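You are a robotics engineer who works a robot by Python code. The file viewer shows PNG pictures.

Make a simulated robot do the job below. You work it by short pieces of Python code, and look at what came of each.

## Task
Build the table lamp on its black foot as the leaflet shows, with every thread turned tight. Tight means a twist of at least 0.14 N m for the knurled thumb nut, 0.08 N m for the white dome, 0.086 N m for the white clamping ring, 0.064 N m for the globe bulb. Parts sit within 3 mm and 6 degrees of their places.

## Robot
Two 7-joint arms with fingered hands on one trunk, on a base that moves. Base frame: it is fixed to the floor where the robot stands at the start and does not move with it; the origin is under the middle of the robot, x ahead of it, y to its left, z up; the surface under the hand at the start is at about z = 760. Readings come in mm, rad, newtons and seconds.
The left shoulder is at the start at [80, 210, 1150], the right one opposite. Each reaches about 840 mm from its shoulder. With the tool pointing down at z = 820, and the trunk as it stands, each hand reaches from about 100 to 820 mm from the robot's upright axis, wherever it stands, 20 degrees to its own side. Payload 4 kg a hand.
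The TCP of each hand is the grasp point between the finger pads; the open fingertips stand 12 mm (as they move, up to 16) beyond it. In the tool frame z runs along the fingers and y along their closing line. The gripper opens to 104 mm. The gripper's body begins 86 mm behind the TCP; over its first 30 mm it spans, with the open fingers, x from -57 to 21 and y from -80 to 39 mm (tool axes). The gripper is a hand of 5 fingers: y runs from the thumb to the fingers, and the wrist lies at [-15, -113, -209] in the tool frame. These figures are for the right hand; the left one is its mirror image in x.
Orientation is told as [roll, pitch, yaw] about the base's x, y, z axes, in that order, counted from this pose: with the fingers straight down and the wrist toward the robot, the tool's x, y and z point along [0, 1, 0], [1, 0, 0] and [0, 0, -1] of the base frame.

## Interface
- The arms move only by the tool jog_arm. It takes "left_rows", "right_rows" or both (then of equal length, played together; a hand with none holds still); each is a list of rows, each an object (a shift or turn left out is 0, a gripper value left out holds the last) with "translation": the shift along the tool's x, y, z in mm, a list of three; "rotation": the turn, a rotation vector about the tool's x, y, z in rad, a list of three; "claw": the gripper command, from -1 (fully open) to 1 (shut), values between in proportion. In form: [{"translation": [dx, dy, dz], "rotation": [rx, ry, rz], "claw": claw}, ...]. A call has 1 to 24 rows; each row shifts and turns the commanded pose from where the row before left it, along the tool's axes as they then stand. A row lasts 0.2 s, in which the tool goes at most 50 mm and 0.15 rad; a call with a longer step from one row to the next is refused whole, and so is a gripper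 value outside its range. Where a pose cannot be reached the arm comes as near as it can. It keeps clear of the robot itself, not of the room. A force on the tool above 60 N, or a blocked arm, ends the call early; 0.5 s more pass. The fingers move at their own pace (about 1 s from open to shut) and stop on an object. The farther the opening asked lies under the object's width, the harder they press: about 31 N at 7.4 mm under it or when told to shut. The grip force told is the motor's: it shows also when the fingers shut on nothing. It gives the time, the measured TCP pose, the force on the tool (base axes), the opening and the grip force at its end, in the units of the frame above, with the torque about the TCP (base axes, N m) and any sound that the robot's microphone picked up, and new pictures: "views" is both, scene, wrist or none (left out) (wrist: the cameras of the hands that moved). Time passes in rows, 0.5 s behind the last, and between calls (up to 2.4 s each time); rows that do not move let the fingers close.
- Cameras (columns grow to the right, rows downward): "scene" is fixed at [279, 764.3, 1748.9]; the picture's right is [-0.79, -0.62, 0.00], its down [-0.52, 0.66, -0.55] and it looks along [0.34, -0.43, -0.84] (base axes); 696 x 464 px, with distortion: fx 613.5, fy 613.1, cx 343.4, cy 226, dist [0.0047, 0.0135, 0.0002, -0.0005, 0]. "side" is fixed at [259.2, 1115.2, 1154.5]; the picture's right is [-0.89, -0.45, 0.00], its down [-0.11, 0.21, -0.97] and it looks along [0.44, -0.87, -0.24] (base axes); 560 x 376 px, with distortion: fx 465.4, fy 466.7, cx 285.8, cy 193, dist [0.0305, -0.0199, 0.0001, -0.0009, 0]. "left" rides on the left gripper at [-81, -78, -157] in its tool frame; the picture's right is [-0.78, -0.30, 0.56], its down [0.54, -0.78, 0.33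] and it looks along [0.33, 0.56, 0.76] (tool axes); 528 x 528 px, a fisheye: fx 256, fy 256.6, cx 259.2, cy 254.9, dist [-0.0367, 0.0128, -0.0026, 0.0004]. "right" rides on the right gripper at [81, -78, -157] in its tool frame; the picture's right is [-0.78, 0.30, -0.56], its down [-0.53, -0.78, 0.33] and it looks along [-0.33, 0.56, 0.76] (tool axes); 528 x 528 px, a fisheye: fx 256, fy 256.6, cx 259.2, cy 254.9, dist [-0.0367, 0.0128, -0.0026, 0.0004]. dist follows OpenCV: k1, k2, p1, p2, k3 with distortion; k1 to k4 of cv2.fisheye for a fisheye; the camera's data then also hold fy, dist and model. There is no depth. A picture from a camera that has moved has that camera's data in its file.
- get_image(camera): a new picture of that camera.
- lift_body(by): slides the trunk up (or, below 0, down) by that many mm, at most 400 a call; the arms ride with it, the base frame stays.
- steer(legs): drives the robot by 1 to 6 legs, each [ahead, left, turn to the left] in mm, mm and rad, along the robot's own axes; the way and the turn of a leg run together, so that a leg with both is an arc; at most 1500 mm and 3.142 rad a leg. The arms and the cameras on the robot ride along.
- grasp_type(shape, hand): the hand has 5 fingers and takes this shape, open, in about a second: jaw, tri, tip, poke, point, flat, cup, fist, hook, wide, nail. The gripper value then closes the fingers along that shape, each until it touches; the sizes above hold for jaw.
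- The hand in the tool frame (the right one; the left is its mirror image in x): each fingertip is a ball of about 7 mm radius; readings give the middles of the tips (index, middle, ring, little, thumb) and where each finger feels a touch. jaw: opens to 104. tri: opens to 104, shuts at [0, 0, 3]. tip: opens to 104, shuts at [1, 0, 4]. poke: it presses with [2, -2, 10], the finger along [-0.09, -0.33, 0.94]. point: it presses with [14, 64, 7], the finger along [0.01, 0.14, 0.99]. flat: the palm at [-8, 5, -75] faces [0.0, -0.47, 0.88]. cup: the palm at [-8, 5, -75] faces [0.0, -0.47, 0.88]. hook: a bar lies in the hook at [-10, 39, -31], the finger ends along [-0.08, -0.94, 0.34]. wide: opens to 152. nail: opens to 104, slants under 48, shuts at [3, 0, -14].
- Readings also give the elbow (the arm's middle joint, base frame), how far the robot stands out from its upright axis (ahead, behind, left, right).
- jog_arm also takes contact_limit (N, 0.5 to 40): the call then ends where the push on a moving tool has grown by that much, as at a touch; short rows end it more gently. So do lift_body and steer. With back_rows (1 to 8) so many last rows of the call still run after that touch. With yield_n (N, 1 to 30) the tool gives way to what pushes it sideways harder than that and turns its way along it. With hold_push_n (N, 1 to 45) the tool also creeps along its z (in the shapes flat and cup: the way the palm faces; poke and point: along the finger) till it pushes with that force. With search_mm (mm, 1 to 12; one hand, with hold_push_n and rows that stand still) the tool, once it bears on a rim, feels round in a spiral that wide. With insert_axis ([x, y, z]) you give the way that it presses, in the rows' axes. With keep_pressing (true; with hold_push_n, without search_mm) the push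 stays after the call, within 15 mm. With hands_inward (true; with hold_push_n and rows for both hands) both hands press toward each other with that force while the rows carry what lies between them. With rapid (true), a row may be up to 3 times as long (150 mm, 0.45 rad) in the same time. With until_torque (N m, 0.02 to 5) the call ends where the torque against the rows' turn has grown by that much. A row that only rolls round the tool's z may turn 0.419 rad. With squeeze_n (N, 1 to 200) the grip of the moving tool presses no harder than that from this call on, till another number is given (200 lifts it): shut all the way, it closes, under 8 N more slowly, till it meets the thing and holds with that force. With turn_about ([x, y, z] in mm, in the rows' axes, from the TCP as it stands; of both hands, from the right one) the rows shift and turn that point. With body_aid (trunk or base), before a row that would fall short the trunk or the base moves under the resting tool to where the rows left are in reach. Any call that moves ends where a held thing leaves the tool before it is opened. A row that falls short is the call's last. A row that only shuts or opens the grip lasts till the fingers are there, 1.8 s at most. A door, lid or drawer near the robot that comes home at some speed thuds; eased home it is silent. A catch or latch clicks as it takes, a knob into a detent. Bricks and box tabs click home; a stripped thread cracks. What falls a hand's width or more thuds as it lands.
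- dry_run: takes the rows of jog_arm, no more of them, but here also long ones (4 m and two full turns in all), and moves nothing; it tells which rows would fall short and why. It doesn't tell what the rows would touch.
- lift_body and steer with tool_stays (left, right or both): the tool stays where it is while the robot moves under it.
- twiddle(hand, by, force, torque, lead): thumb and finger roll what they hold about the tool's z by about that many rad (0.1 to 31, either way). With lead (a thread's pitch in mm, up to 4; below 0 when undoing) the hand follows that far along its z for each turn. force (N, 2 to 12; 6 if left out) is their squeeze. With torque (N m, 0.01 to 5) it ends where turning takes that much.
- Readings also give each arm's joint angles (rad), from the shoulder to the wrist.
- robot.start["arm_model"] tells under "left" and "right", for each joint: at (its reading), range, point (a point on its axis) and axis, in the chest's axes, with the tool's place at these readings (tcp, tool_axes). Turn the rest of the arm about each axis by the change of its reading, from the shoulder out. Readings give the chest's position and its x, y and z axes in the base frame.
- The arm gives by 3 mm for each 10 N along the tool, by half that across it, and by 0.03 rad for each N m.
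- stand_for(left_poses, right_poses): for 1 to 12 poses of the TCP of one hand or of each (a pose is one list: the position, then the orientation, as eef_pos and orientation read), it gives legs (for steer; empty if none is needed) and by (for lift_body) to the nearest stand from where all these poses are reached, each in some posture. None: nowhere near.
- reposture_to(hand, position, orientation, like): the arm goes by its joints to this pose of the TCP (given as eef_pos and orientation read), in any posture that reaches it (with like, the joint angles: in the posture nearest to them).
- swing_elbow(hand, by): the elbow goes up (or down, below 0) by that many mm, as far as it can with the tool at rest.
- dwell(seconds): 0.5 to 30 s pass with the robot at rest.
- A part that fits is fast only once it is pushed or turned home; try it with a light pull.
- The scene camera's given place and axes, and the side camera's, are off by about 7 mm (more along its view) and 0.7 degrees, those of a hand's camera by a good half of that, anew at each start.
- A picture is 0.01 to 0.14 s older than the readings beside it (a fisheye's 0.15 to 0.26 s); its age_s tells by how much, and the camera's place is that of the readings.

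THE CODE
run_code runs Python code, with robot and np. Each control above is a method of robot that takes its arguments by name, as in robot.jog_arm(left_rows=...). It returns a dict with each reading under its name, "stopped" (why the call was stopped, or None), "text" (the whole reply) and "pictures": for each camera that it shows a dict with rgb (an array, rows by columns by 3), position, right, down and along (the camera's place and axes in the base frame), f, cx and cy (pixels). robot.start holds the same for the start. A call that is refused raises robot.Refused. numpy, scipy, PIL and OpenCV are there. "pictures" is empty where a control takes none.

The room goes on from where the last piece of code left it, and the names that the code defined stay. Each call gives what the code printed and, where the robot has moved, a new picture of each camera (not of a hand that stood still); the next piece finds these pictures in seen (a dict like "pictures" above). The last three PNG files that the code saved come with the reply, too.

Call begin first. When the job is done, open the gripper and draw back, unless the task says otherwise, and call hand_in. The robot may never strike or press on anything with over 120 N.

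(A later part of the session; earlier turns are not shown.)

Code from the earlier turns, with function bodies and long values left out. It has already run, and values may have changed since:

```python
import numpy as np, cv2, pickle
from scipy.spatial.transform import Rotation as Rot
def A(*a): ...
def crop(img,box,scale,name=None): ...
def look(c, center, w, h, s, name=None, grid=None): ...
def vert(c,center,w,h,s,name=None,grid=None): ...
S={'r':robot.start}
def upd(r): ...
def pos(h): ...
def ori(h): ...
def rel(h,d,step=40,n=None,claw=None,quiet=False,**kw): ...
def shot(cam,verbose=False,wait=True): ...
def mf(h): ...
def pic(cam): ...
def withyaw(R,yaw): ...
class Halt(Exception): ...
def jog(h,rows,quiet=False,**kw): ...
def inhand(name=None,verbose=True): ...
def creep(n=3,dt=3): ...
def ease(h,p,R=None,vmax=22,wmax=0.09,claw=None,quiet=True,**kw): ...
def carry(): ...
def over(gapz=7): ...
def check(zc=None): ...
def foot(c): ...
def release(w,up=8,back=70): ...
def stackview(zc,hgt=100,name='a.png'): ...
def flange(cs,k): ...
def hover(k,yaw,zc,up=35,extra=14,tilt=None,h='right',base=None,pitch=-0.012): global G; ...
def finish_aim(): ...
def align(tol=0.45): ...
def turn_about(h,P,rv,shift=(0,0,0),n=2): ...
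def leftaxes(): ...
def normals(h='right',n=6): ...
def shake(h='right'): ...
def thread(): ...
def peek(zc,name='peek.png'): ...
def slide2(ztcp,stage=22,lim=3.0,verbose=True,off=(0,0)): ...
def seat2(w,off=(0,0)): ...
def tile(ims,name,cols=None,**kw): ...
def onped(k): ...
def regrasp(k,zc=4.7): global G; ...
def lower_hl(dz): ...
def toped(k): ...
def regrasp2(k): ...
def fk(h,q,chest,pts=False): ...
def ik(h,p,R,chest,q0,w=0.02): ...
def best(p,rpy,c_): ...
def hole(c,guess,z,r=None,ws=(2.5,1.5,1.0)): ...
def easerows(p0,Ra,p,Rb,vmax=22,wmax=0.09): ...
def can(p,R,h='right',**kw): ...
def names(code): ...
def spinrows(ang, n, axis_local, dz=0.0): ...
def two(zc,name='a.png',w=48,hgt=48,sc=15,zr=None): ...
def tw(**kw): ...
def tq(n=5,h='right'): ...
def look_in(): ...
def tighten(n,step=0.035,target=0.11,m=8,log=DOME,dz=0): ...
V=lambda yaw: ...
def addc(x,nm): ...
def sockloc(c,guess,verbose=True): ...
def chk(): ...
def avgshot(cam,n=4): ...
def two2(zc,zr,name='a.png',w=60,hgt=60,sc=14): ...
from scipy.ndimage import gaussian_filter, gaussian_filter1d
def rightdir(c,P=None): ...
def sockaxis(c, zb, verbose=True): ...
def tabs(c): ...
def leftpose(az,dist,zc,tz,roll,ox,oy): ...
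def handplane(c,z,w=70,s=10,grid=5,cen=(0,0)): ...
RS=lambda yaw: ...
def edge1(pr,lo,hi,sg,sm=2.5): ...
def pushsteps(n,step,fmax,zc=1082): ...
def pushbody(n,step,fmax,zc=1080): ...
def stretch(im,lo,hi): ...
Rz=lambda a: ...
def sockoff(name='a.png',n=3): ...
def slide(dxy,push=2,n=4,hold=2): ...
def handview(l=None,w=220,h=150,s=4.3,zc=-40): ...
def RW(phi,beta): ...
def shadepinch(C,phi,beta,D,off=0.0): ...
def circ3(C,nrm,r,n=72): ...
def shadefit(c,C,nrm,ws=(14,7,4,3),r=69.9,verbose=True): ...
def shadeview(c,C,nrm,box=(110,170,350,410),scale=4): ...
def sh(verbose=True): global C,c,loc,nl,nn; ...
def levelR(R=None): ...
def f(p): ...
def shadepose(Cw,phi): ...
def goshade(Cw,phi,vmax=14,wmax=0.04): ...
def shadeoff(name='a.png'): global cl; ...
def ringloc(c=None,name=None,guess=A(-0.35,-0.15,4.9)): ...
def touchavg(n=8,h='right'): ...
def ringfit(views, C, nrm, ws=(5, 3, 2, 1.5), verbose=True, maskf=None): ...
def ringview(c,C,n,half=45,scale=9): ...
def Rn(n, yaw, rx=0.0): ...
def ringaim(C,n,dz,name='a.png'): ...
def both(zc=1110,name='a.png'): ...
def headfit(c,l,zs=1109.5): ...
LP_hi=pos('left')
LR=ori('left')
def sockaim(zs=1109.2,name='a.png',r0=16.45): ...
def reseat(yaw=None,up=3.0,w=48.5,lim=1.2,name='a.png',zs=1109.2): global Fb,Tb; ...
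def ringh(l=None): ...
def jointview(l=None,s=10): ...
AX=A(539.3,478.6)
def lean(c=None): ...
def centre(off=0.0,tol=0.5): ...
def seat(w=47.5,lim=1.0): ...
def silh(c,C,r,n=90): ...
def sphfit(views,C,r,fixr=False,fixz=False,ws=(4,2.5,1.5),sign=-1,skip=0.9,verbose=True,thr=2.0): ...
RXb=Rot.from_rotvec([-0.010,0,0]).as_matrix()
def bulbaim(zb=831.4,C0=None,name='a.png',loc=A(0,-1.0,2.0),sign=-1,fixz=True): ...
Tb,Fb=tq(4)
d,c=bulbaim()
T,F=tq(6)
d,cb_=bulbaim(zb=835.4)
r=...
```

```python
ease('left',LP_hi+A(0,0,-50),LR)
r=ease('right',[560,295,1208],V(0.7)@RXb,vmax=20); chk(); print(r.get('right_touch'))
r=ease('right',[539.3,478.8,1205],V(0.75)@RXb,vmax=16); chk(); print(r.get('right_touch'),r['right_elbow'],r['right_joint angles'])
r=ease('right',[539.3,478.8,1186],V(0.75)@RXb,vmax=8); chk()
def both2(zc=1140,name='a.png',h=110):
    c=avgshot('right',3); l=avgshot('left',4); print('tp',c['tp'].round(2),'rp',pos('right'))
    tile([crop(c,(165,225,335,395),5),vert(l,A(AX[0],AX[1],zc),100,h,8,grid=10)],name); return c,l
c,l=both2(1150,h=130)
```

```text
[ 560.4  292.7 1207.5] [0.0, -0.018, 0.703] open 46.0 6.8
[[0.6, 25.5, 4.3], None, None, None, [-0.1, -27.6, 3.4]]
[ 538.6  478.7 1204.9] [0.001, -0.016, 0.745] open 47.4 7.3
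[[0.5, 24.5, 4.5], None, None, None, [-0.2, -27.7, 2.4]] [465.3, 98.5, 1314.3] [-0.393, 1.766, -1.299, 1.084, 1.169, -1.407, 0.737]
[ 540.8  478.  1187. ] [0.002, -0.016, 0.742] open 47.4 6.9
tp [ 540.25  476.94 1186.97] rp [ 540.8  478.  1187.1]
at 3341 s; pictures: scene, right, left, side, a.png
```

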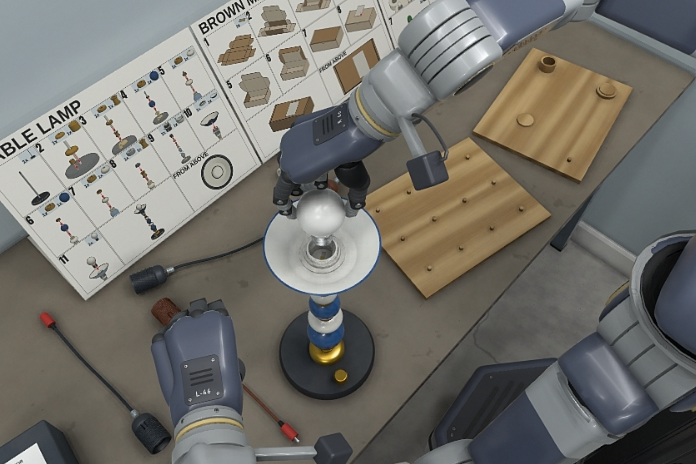

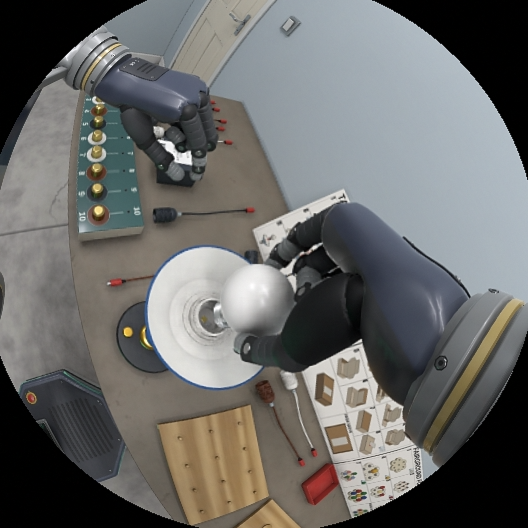

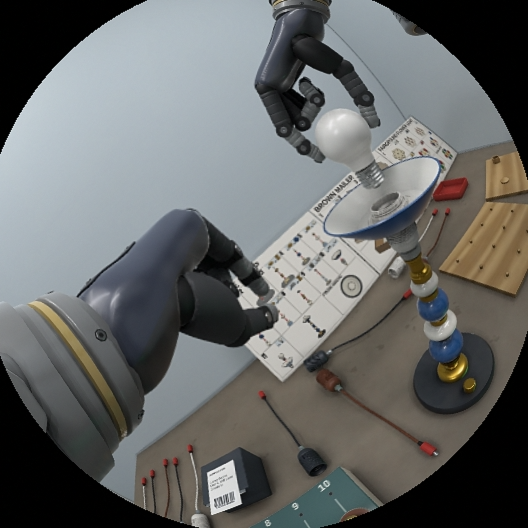

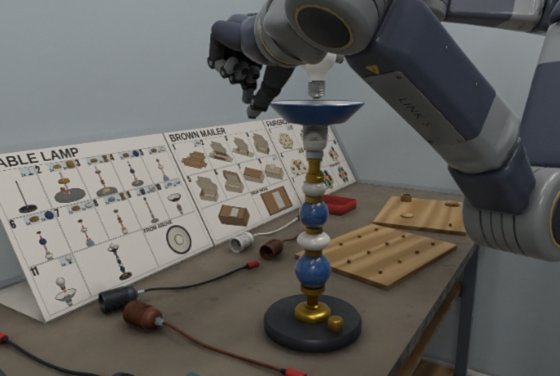

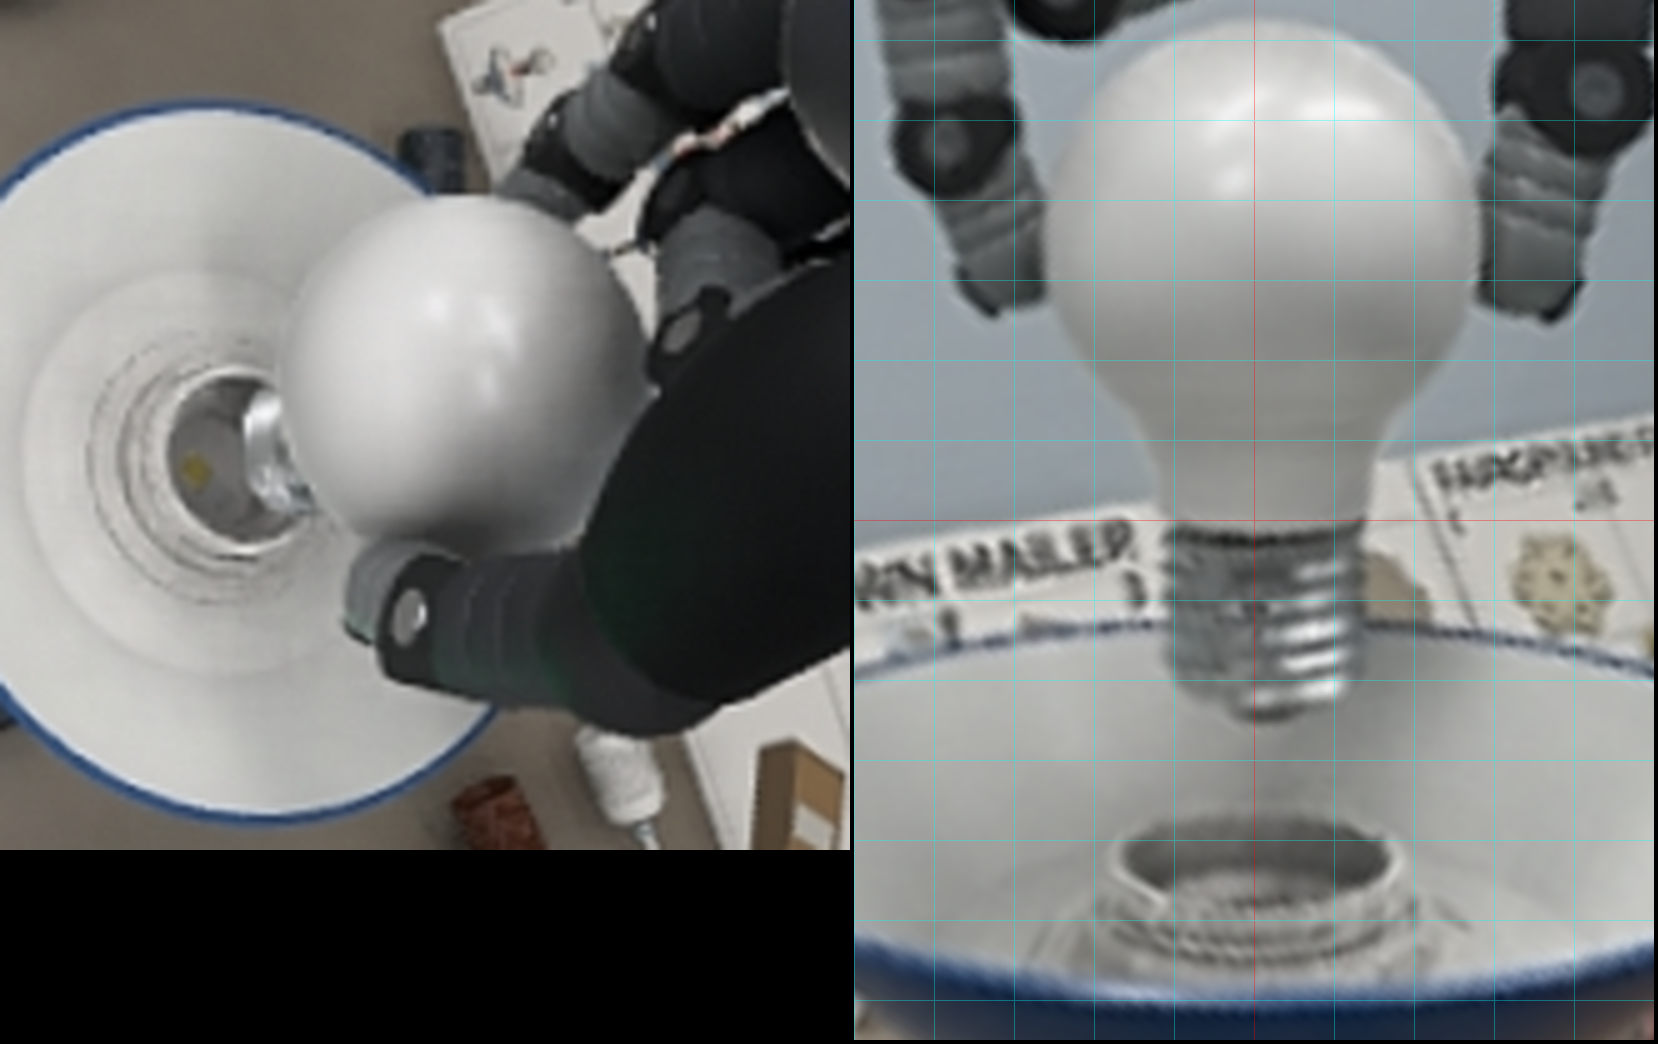

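```python
def bulbside(l,zb,c=None):
    # lateral offsets (to the right in the left camera) of the globe, the base and the socket
    s=8; H=130; zc=1150; im=np.asarray(vert(l,A(AX[0],AX[1],zc),100,H,s)).astype(float)[...,:3]; out=[]
    for z,r_,dz in ((zb,27.5,2),(zb-28,14.3,1.5),(zb-43,12.8,3),(1107.5,16.6,0.5)):
        y=int((H/2-(z-zc))*s); band=im[int(y-dz*s):int(y+dz*s)+1].mean(0); g=np.linalg.norm(np.gradient(gaussian_filter1d(band,2.0,axis=0),axis=0),axis=1); e=[]
        for sg in (-1,1):
            m=int(400+sg*r_*s+4); lo,hi=m-26,m+26; w=np.maximum(g[lo:hi]-0.55*g[lo:hi].max(),0); e.append(((np.arange(lo,hi)+0.5)@w/w.sum()-400)/s)
        out.append((round(z,0),round(np.mean(e),2),round((e[1]-e[0])/2,1)))
    print(out); return out
bulbside(l,1184.5)
print([(k,v) for k,v in S['r'].items() if 'allow' in k])
axl=A(0.5,-1.2,0)
print(can(pos('right'),V(-0.45)@RXb))
r=ease('right',pos('right')+A(-0.8,1.0,0),V(-0.45)@RXb,wmax=0.08); print(r['right_elbow'],r['right_joint angles'],r.get('right_touch'))
c2_,l2=both2(1150,h=130); bulbside(l2,1184.5)
```

```text
[(1184.0, np.float64(1.06), np.float64(27.4)), (1156.0, np.float64(1.47), np.float64(13.5)), (1142.0, np.float64(0.69), np.float64(13.3)), (1108.0, np.float64(0.4), np.float64(16.6))]
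[]
every row is in reach
[283.8, 286.7, 1257.5] [-1.215, 1.607, 0.422, 0.415, -1.155, -1.84, 1.241] [[1.2, 24.6, 5.0], None, None, None, [-1.6, -27.7, 3.5]]
tp [ 538.82  480.7  1187.21] rp [ 541.1  480.5 1188.2]
[(1184.0, np.float64(-2.58), np.float64(27.5)), (1156.0, np.float64(-1.32), np.float64(13.8)), (1142.0, np.float64(-0.52), np.float64(12.6)), (1108.0, np.float64(0.19), np.float64(16.4))]
at 3350 s; pictures: scene, right, side, a.png
```

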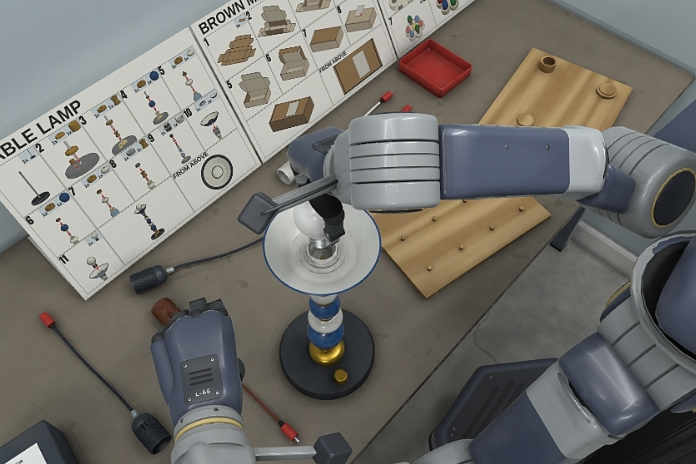

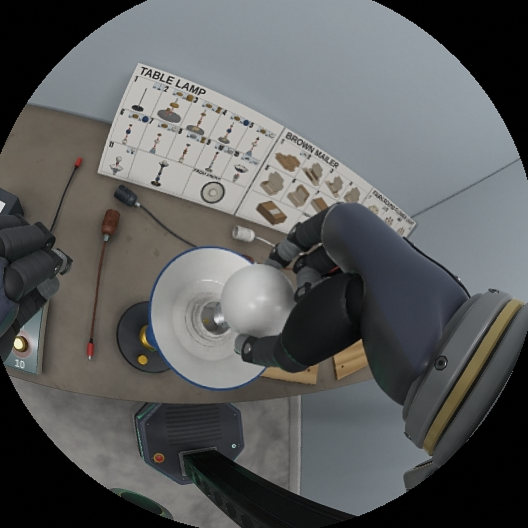

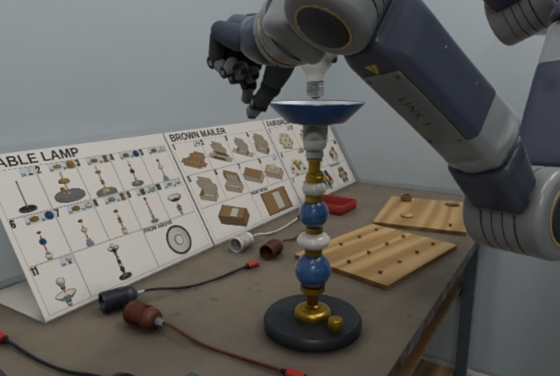

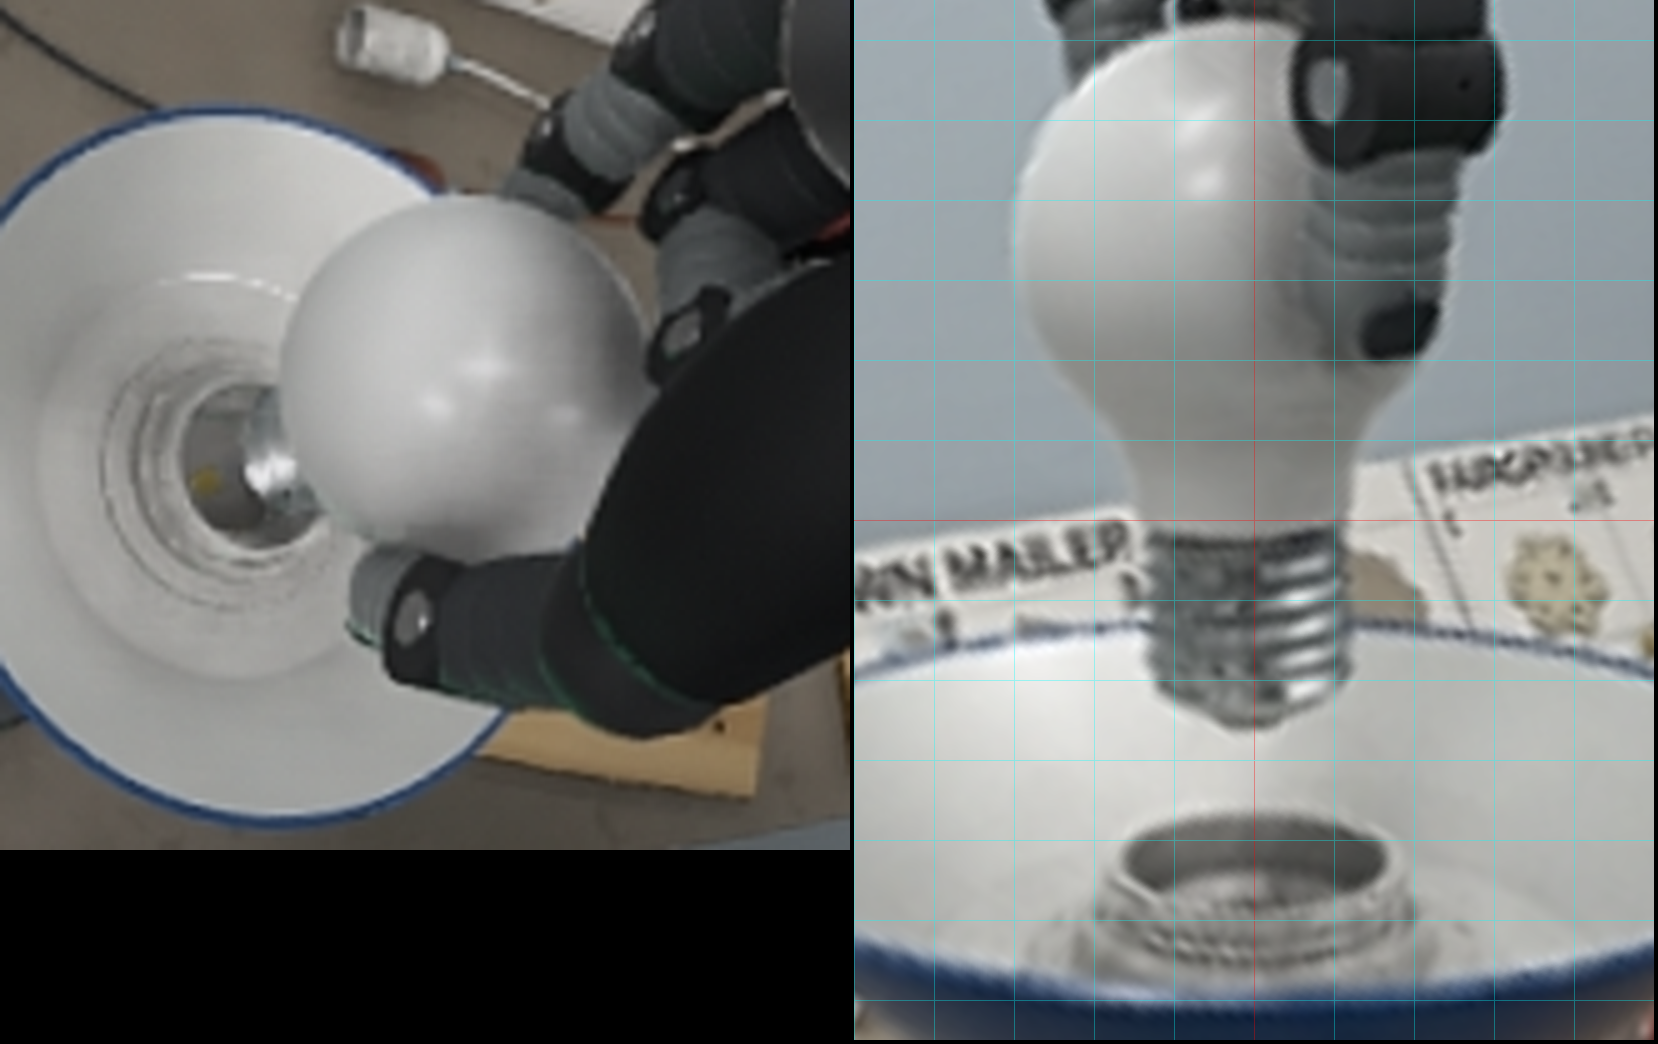

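```python
RB_=RXb@Rot.from_rotvec([0,0.045,0]).as_matrix()
r=ease('right',[539.5,479.5,1187],V(0.1)@RB_,wmax=0.07); print(r['right_elbow'],r['right_joint angles'],r.get('right_touch'))
l=avgshot('left',4); o1=bulbside(l,1184.5); i1=vert(l,A(AX[0],AX[1],1150),100,130,6,grid=10); print(shot('right')['tp'])
r=ease('right',[539.5,479.5,1187],V(1.45)@RB_,wmax=0.08); print(r['right_elbow'],r['right_joint angles'],r.get('right_touch'))
l=avgshot('left',4); o2=bulbside(l,1184.5); i2=vert(l,A(AX[0],AX[1],1150),100,130,6,grid=10); c=avgshot('right',3); print(c['tp'])
tile([i1,i2,crop(c,(165,225,335,395),4)],'a.png')
```

```text
[256.2, 286.8, 1197.8] [-1.3, 1.395, 0.497, 0.969, -1.011, -1.66, 0.559] [[1.8, 24.9, 3.9], None, None, None, [0.2, -28.9, 3.1]]
[(1184.0, np.float64(0.77), np.float64(28.1)), (1156.0, np.float64(0.97), np.float64(14.1)), (1142.0, np.float64(-0.35), np.float64(12.9)), (1108.0, np.float64(0.18), np.float64(16.4))]
[ 537.827  477.292 1185.553]
[321.0, 270.3, 1220.6] [-1.061, 1.471, 0.688, 0.913, -0.271, -1.761, -0.782] [[0.8, 25.2, 3.6], None, None, None, [0.2, -28.5, 2.6]]
[(1184.0, np.float64(0.15), np.float64(30.3)), (1156.0, np.float64(2.94), np.float64(14.4)), (1142.0, np.float64(0.64), np.float64(14.7)), (1108.0, np.float64(0.3), np.float64(16.3))]
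[ 539.765  476.797 1186.106]
at 3360 s; pictures: scene, right, side, a.png
```

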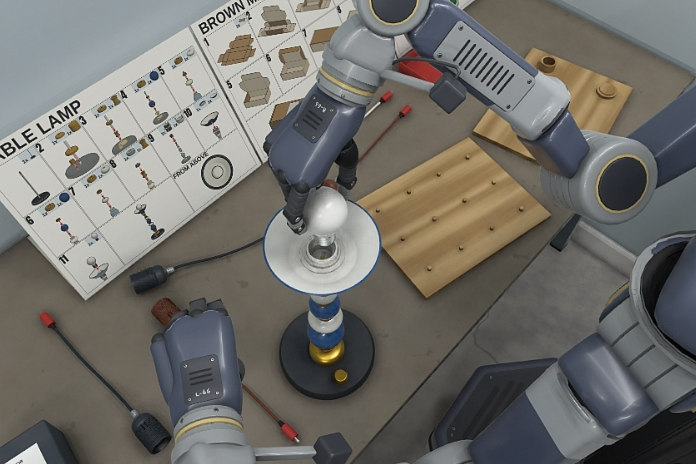

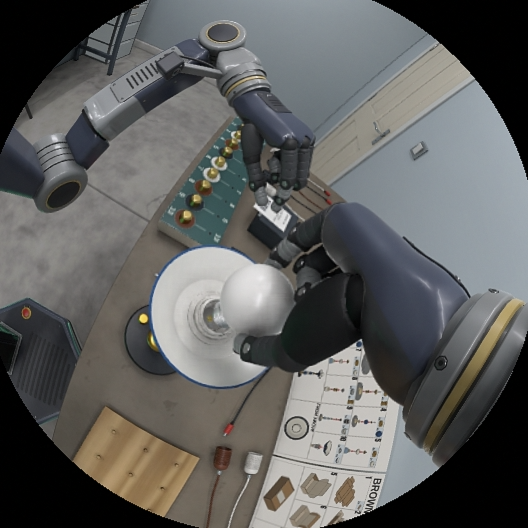

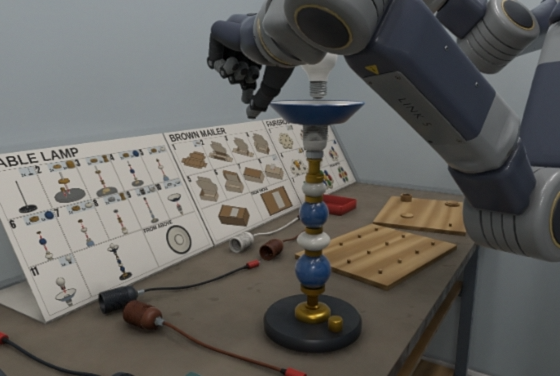

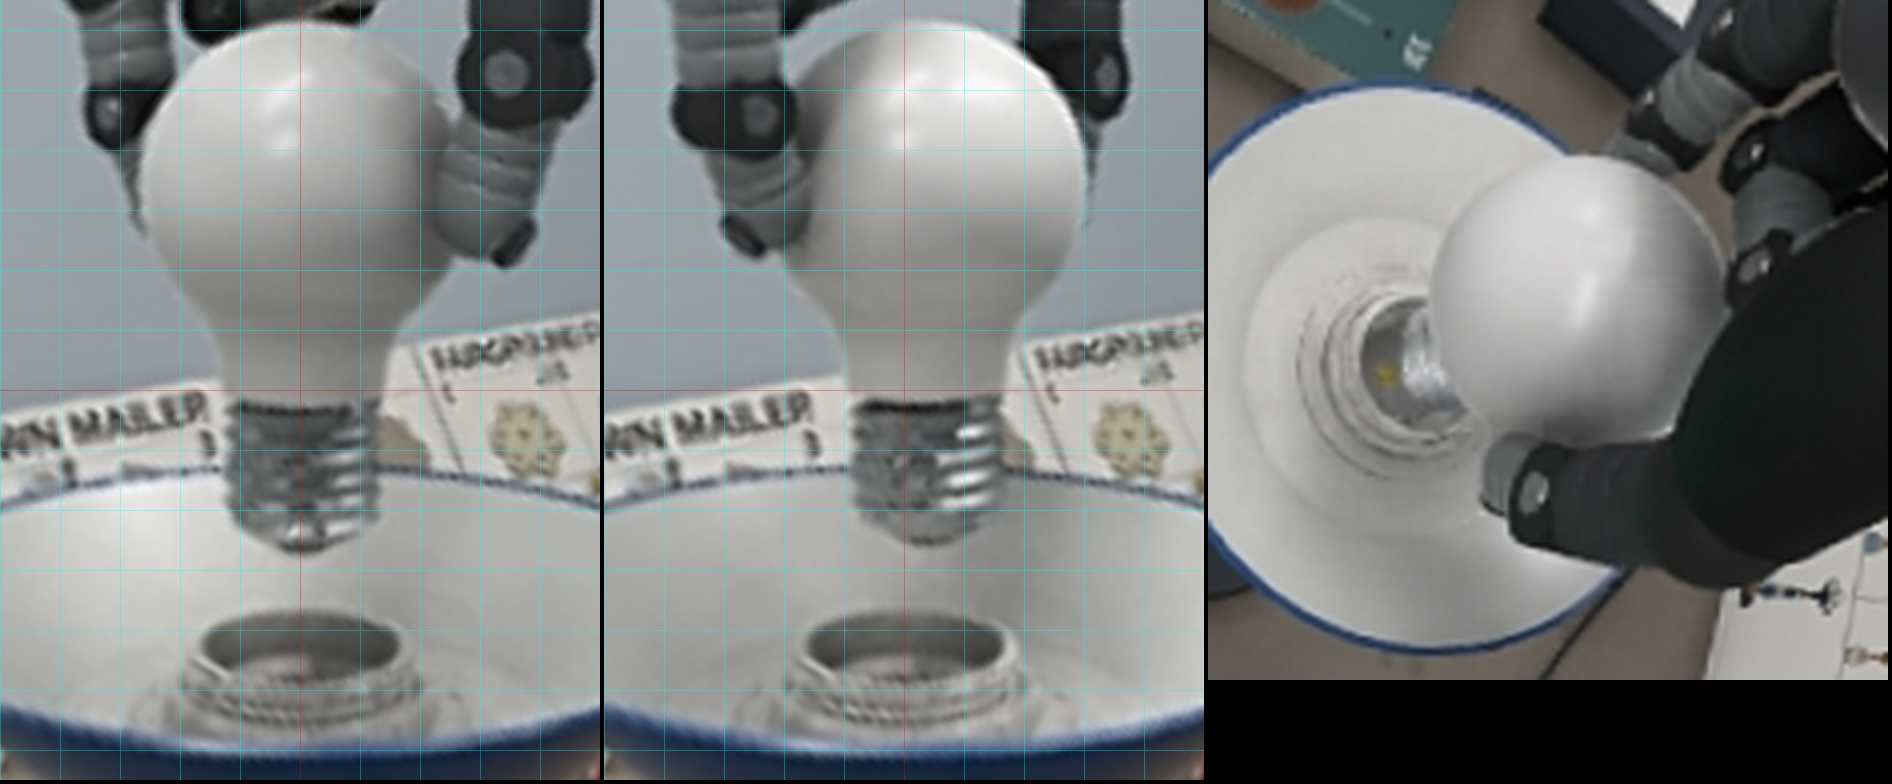

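```python
rl=A(-0.748,-0.664,0)
rel('right',-rl*3.0+A(0,0,-12),step=2,quiet=True)
def both3(name='a.png'):
    c=avgshot('right',4); l=avgshot('left',4); print('tp',c['tp'].round(2),'rp',pos('right'),'right cam dir',rightdir2(c).round(2))
    tile([look(c,A(AX[0],AX[1],1125),90,100,9,grid=5),vert(l,A(AX[0],AX[1],1140),90,100,9,grid=5)],name); return c,l
def rightdir2(c):
    d=(np.r_[AX,0]-c['position'])[:2]; d/=np.linalg.norm(d); return A(d[1],-d[0],0)
c,l=both3()
```

```text
tp [ 543.02  478.31 1174.2 ] rp [ 542.8  477.8 1174.9] right cam dir [ 0.67 -0.75  0.  ]
at 3363 s; pictures: scene, right, side, a.png
```

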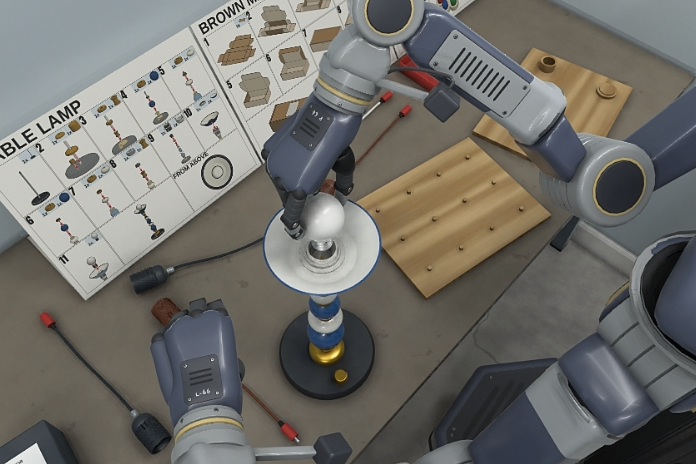

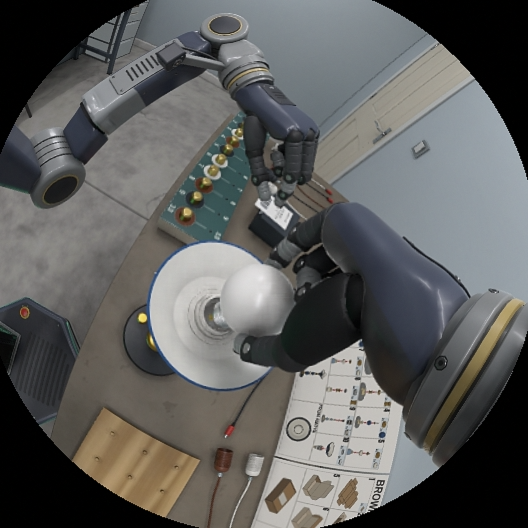

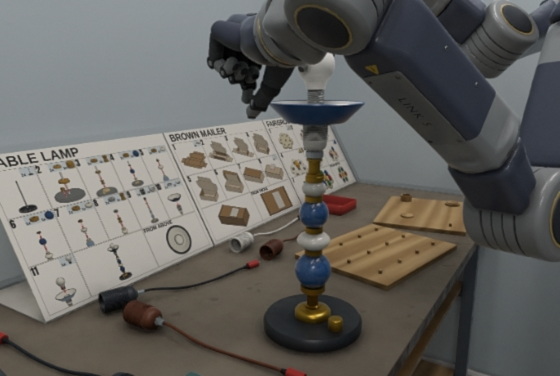

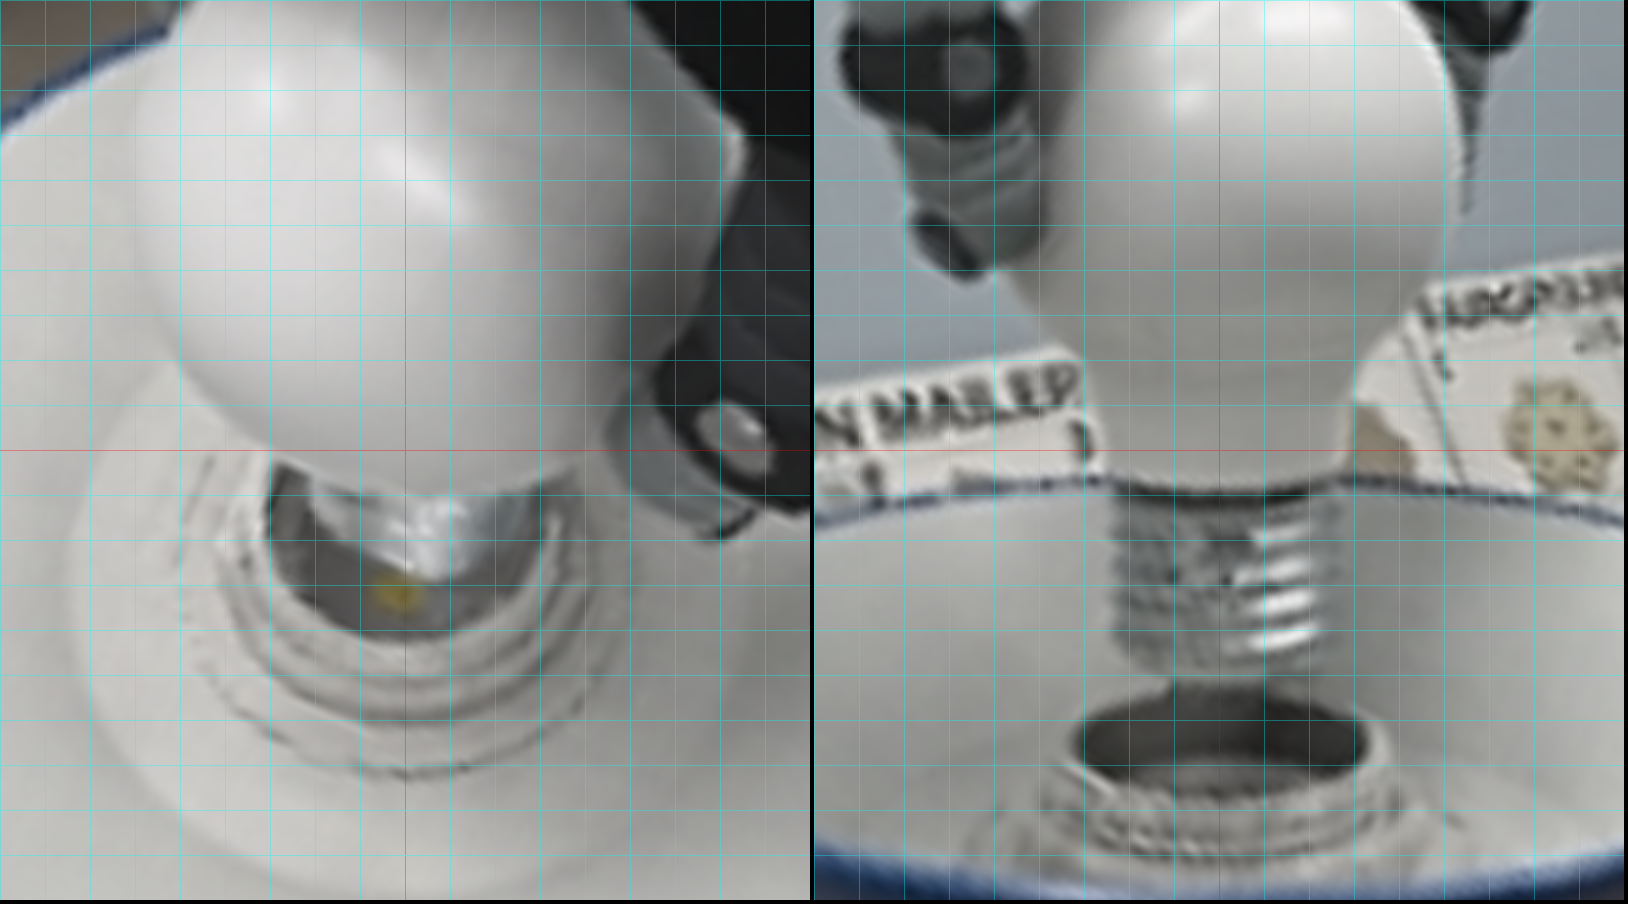

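```python
rr=A(0.67,-0.75,0)
rel('right',-rr*2.6-rl*0.2+A(0,0,-5),step=1.5,quiet=True); Tb,Fb=tq(8); print(Tb.round(3),Fb.round(2)); c,l=both3()
```

```text
[ 0.008  0.001 -0.004] [-0.08  0.16 -0.3 ]
tp [ 541.91  481.31 1169.66] rp [ 540.7  482.7 1169.6] right cam dir [ 0.64 -0.76  0.  ]
at 3369 s; pictures: scene, right, side, a.png
```

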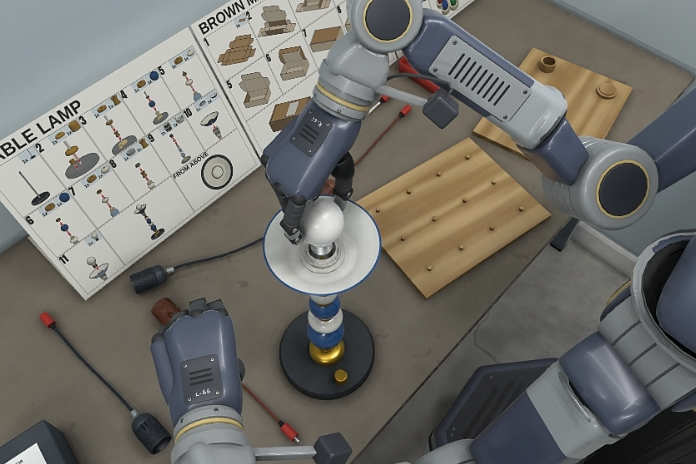

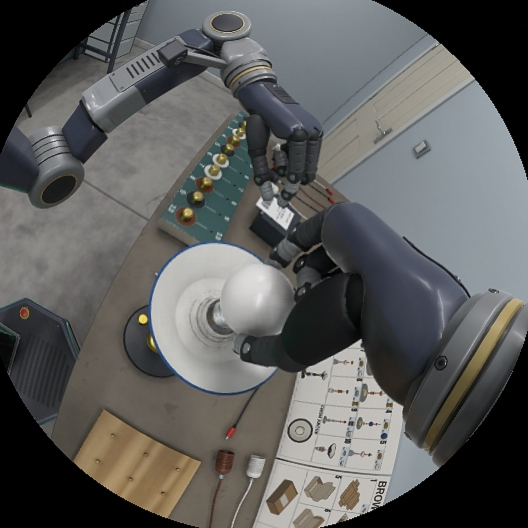

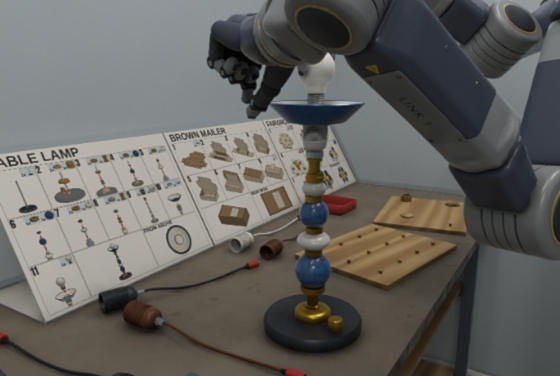

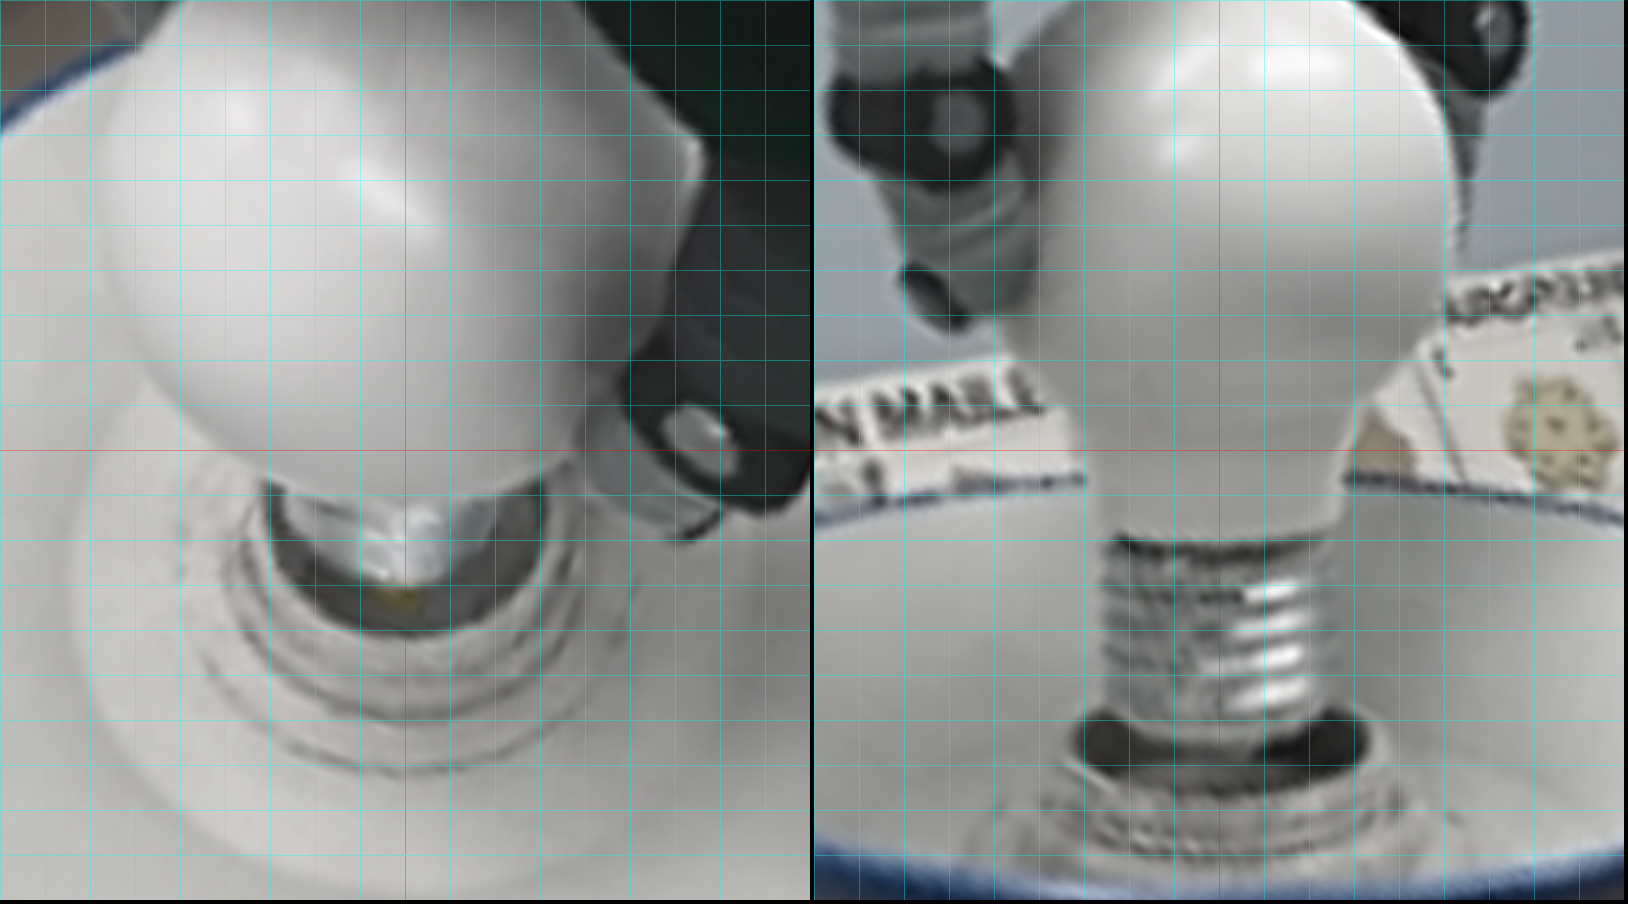

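```python
rel('right',rr*0.4+rl*0.6+A(0,0,-4),step=1.0,contact_limit=1.5,quiet=True)
r=rel('right',[0,0,-16],step=0.7,contact_limit=1.2); T,F=tq(4); print((F-Fb).round(2),(T-Tb).round(3)); touchavg(3); c,l=both3()
```

```text
right t 3373.4 pos [542.1, 480.6, 1157.2] rpy [0.043, -0.014, 1.45] F [1.1, 0.1, -0.5] T [0.02, 0.0, 0.02] open 47.1 grip 7.0 stop stopped in row 12 (right hand): the force on the tool changed by as much as was asked; the commanded pose now lies on the row's line, as far along as the tool got
    {'right_touch': [[0.7, 25.2, 4.4], None, None, None, [-0.3, -29.0, 2.3]], "right joints allow a turn about the tool's z of": [1.92, -0.698], 'stopped in row 12 (right hand)': "the force on the tool changed by as much as was asked; the commanded pose now lies on the row's line, as far along as the tool got"}
[ 1.31 -0.31 -0.37] [0.002 0.001 0.001]
touch [[0.87, 25.03, 4.03], [0.27, -28.83, 2.87]] 3 open 47.1
tp [ 540.71  479.56 1157.33] rp [ 542.1  480.7 1157.2] right cam dir [ 0.65 -0.76  0.  ]
at 3378 s; pictures: scene, right, side, a.png
```

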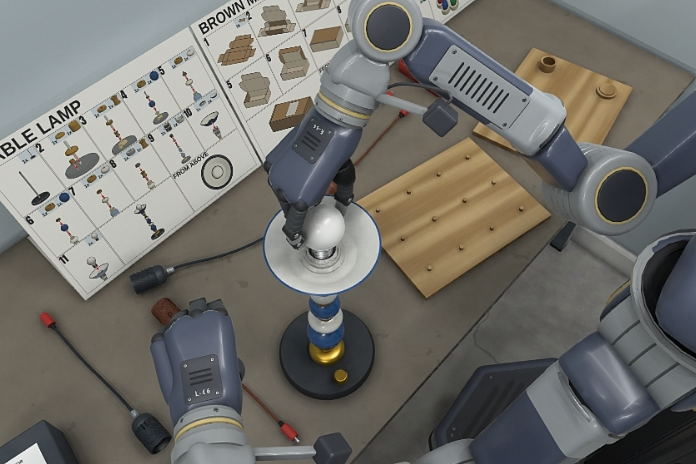

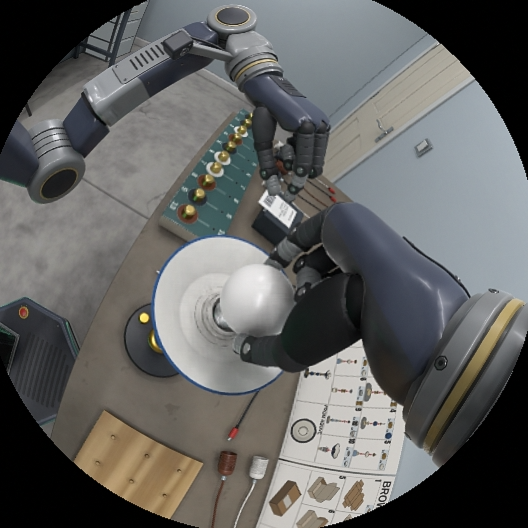

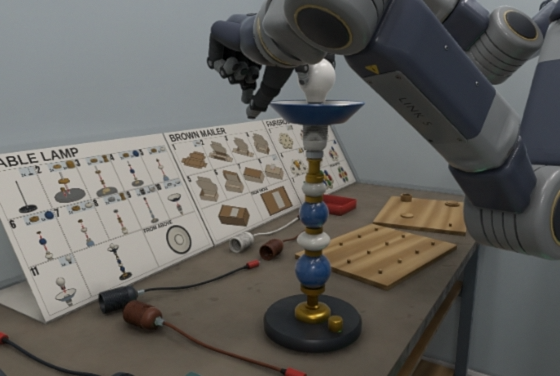

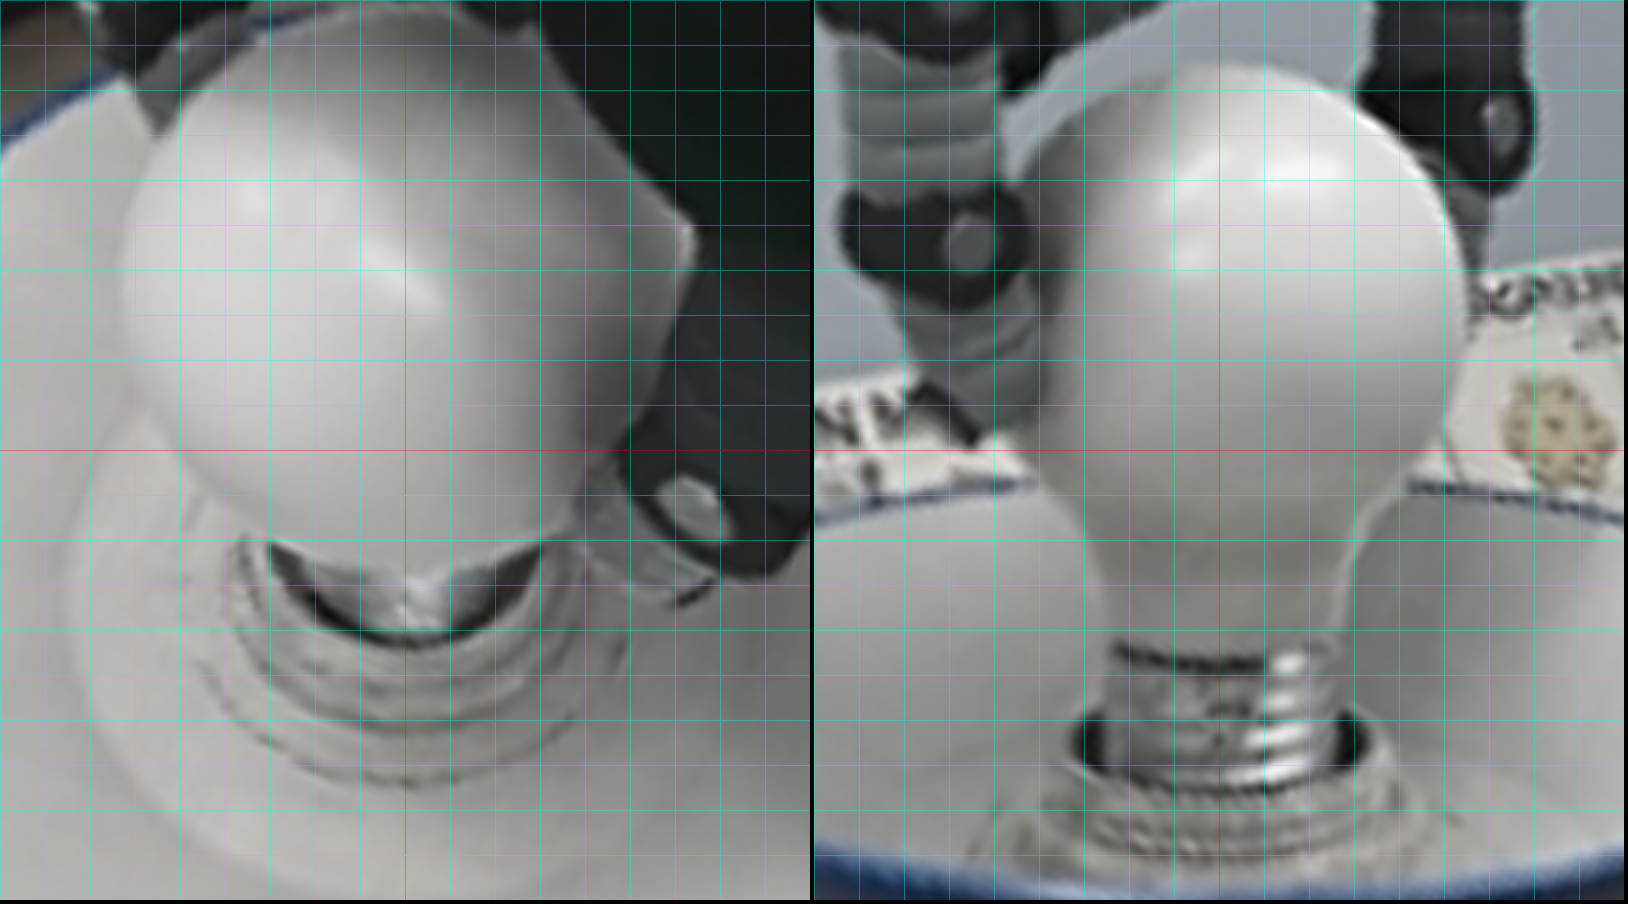

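```python
rel('right',[0.6,-0.1,0],n=1,quiet=True); T,F=tq(3); print(pos('right'),(F-Fb).round(2))
r=rel('right',[0,0,-10],step=0.5,contact_limit=1.5); T,F=tq(4); print((F-Fb).round(2),(T-Tb).round(3)); touchavg(3); c,l=both3()
```

```text
[ 542.   480.7 1157.2] [ 1.08 -0.33 -0.55]
right t 3380.8 pos [542.1, 480.6, 1157.3] rpy [0.043, -0.014, 1.45] F [0.3, -0.6, 0.4] T [0.03, 0.0, -0.01] open 45.2 grip 6.9 stop stopped in row 3 (right hand): the force on the tool changed by as much as was asked; the commanded pose now lies on the row's line, as far along as the tool got
    {'right_touch': [[-0.5, 24.7, 3.4], None, None, None, [1.0, -27.8, 2.2]], "right joints allow a turn about the tool's z of": [1.92, -0.698], 'stopped in row 3 (right hand)': "the force on the tool changed by as much as was asked; the commanded pose now lies on the row's line, as far along as the tool got"}
[ 0.08 -0.79  0.12] [ 0.02  -0.024 -0.004]
touch [[0.13, 25.17, 4.03], [-0.23, -28.0, 2.97]] 3 open 46.3
tp [ 540.88  479.54 1157.5 ] rp [ 542.2  480.6 1157.4] right cam dir [ 0.65 -0.76  0.  ]
at 3385 s; pictures: scene, side, a.png
```

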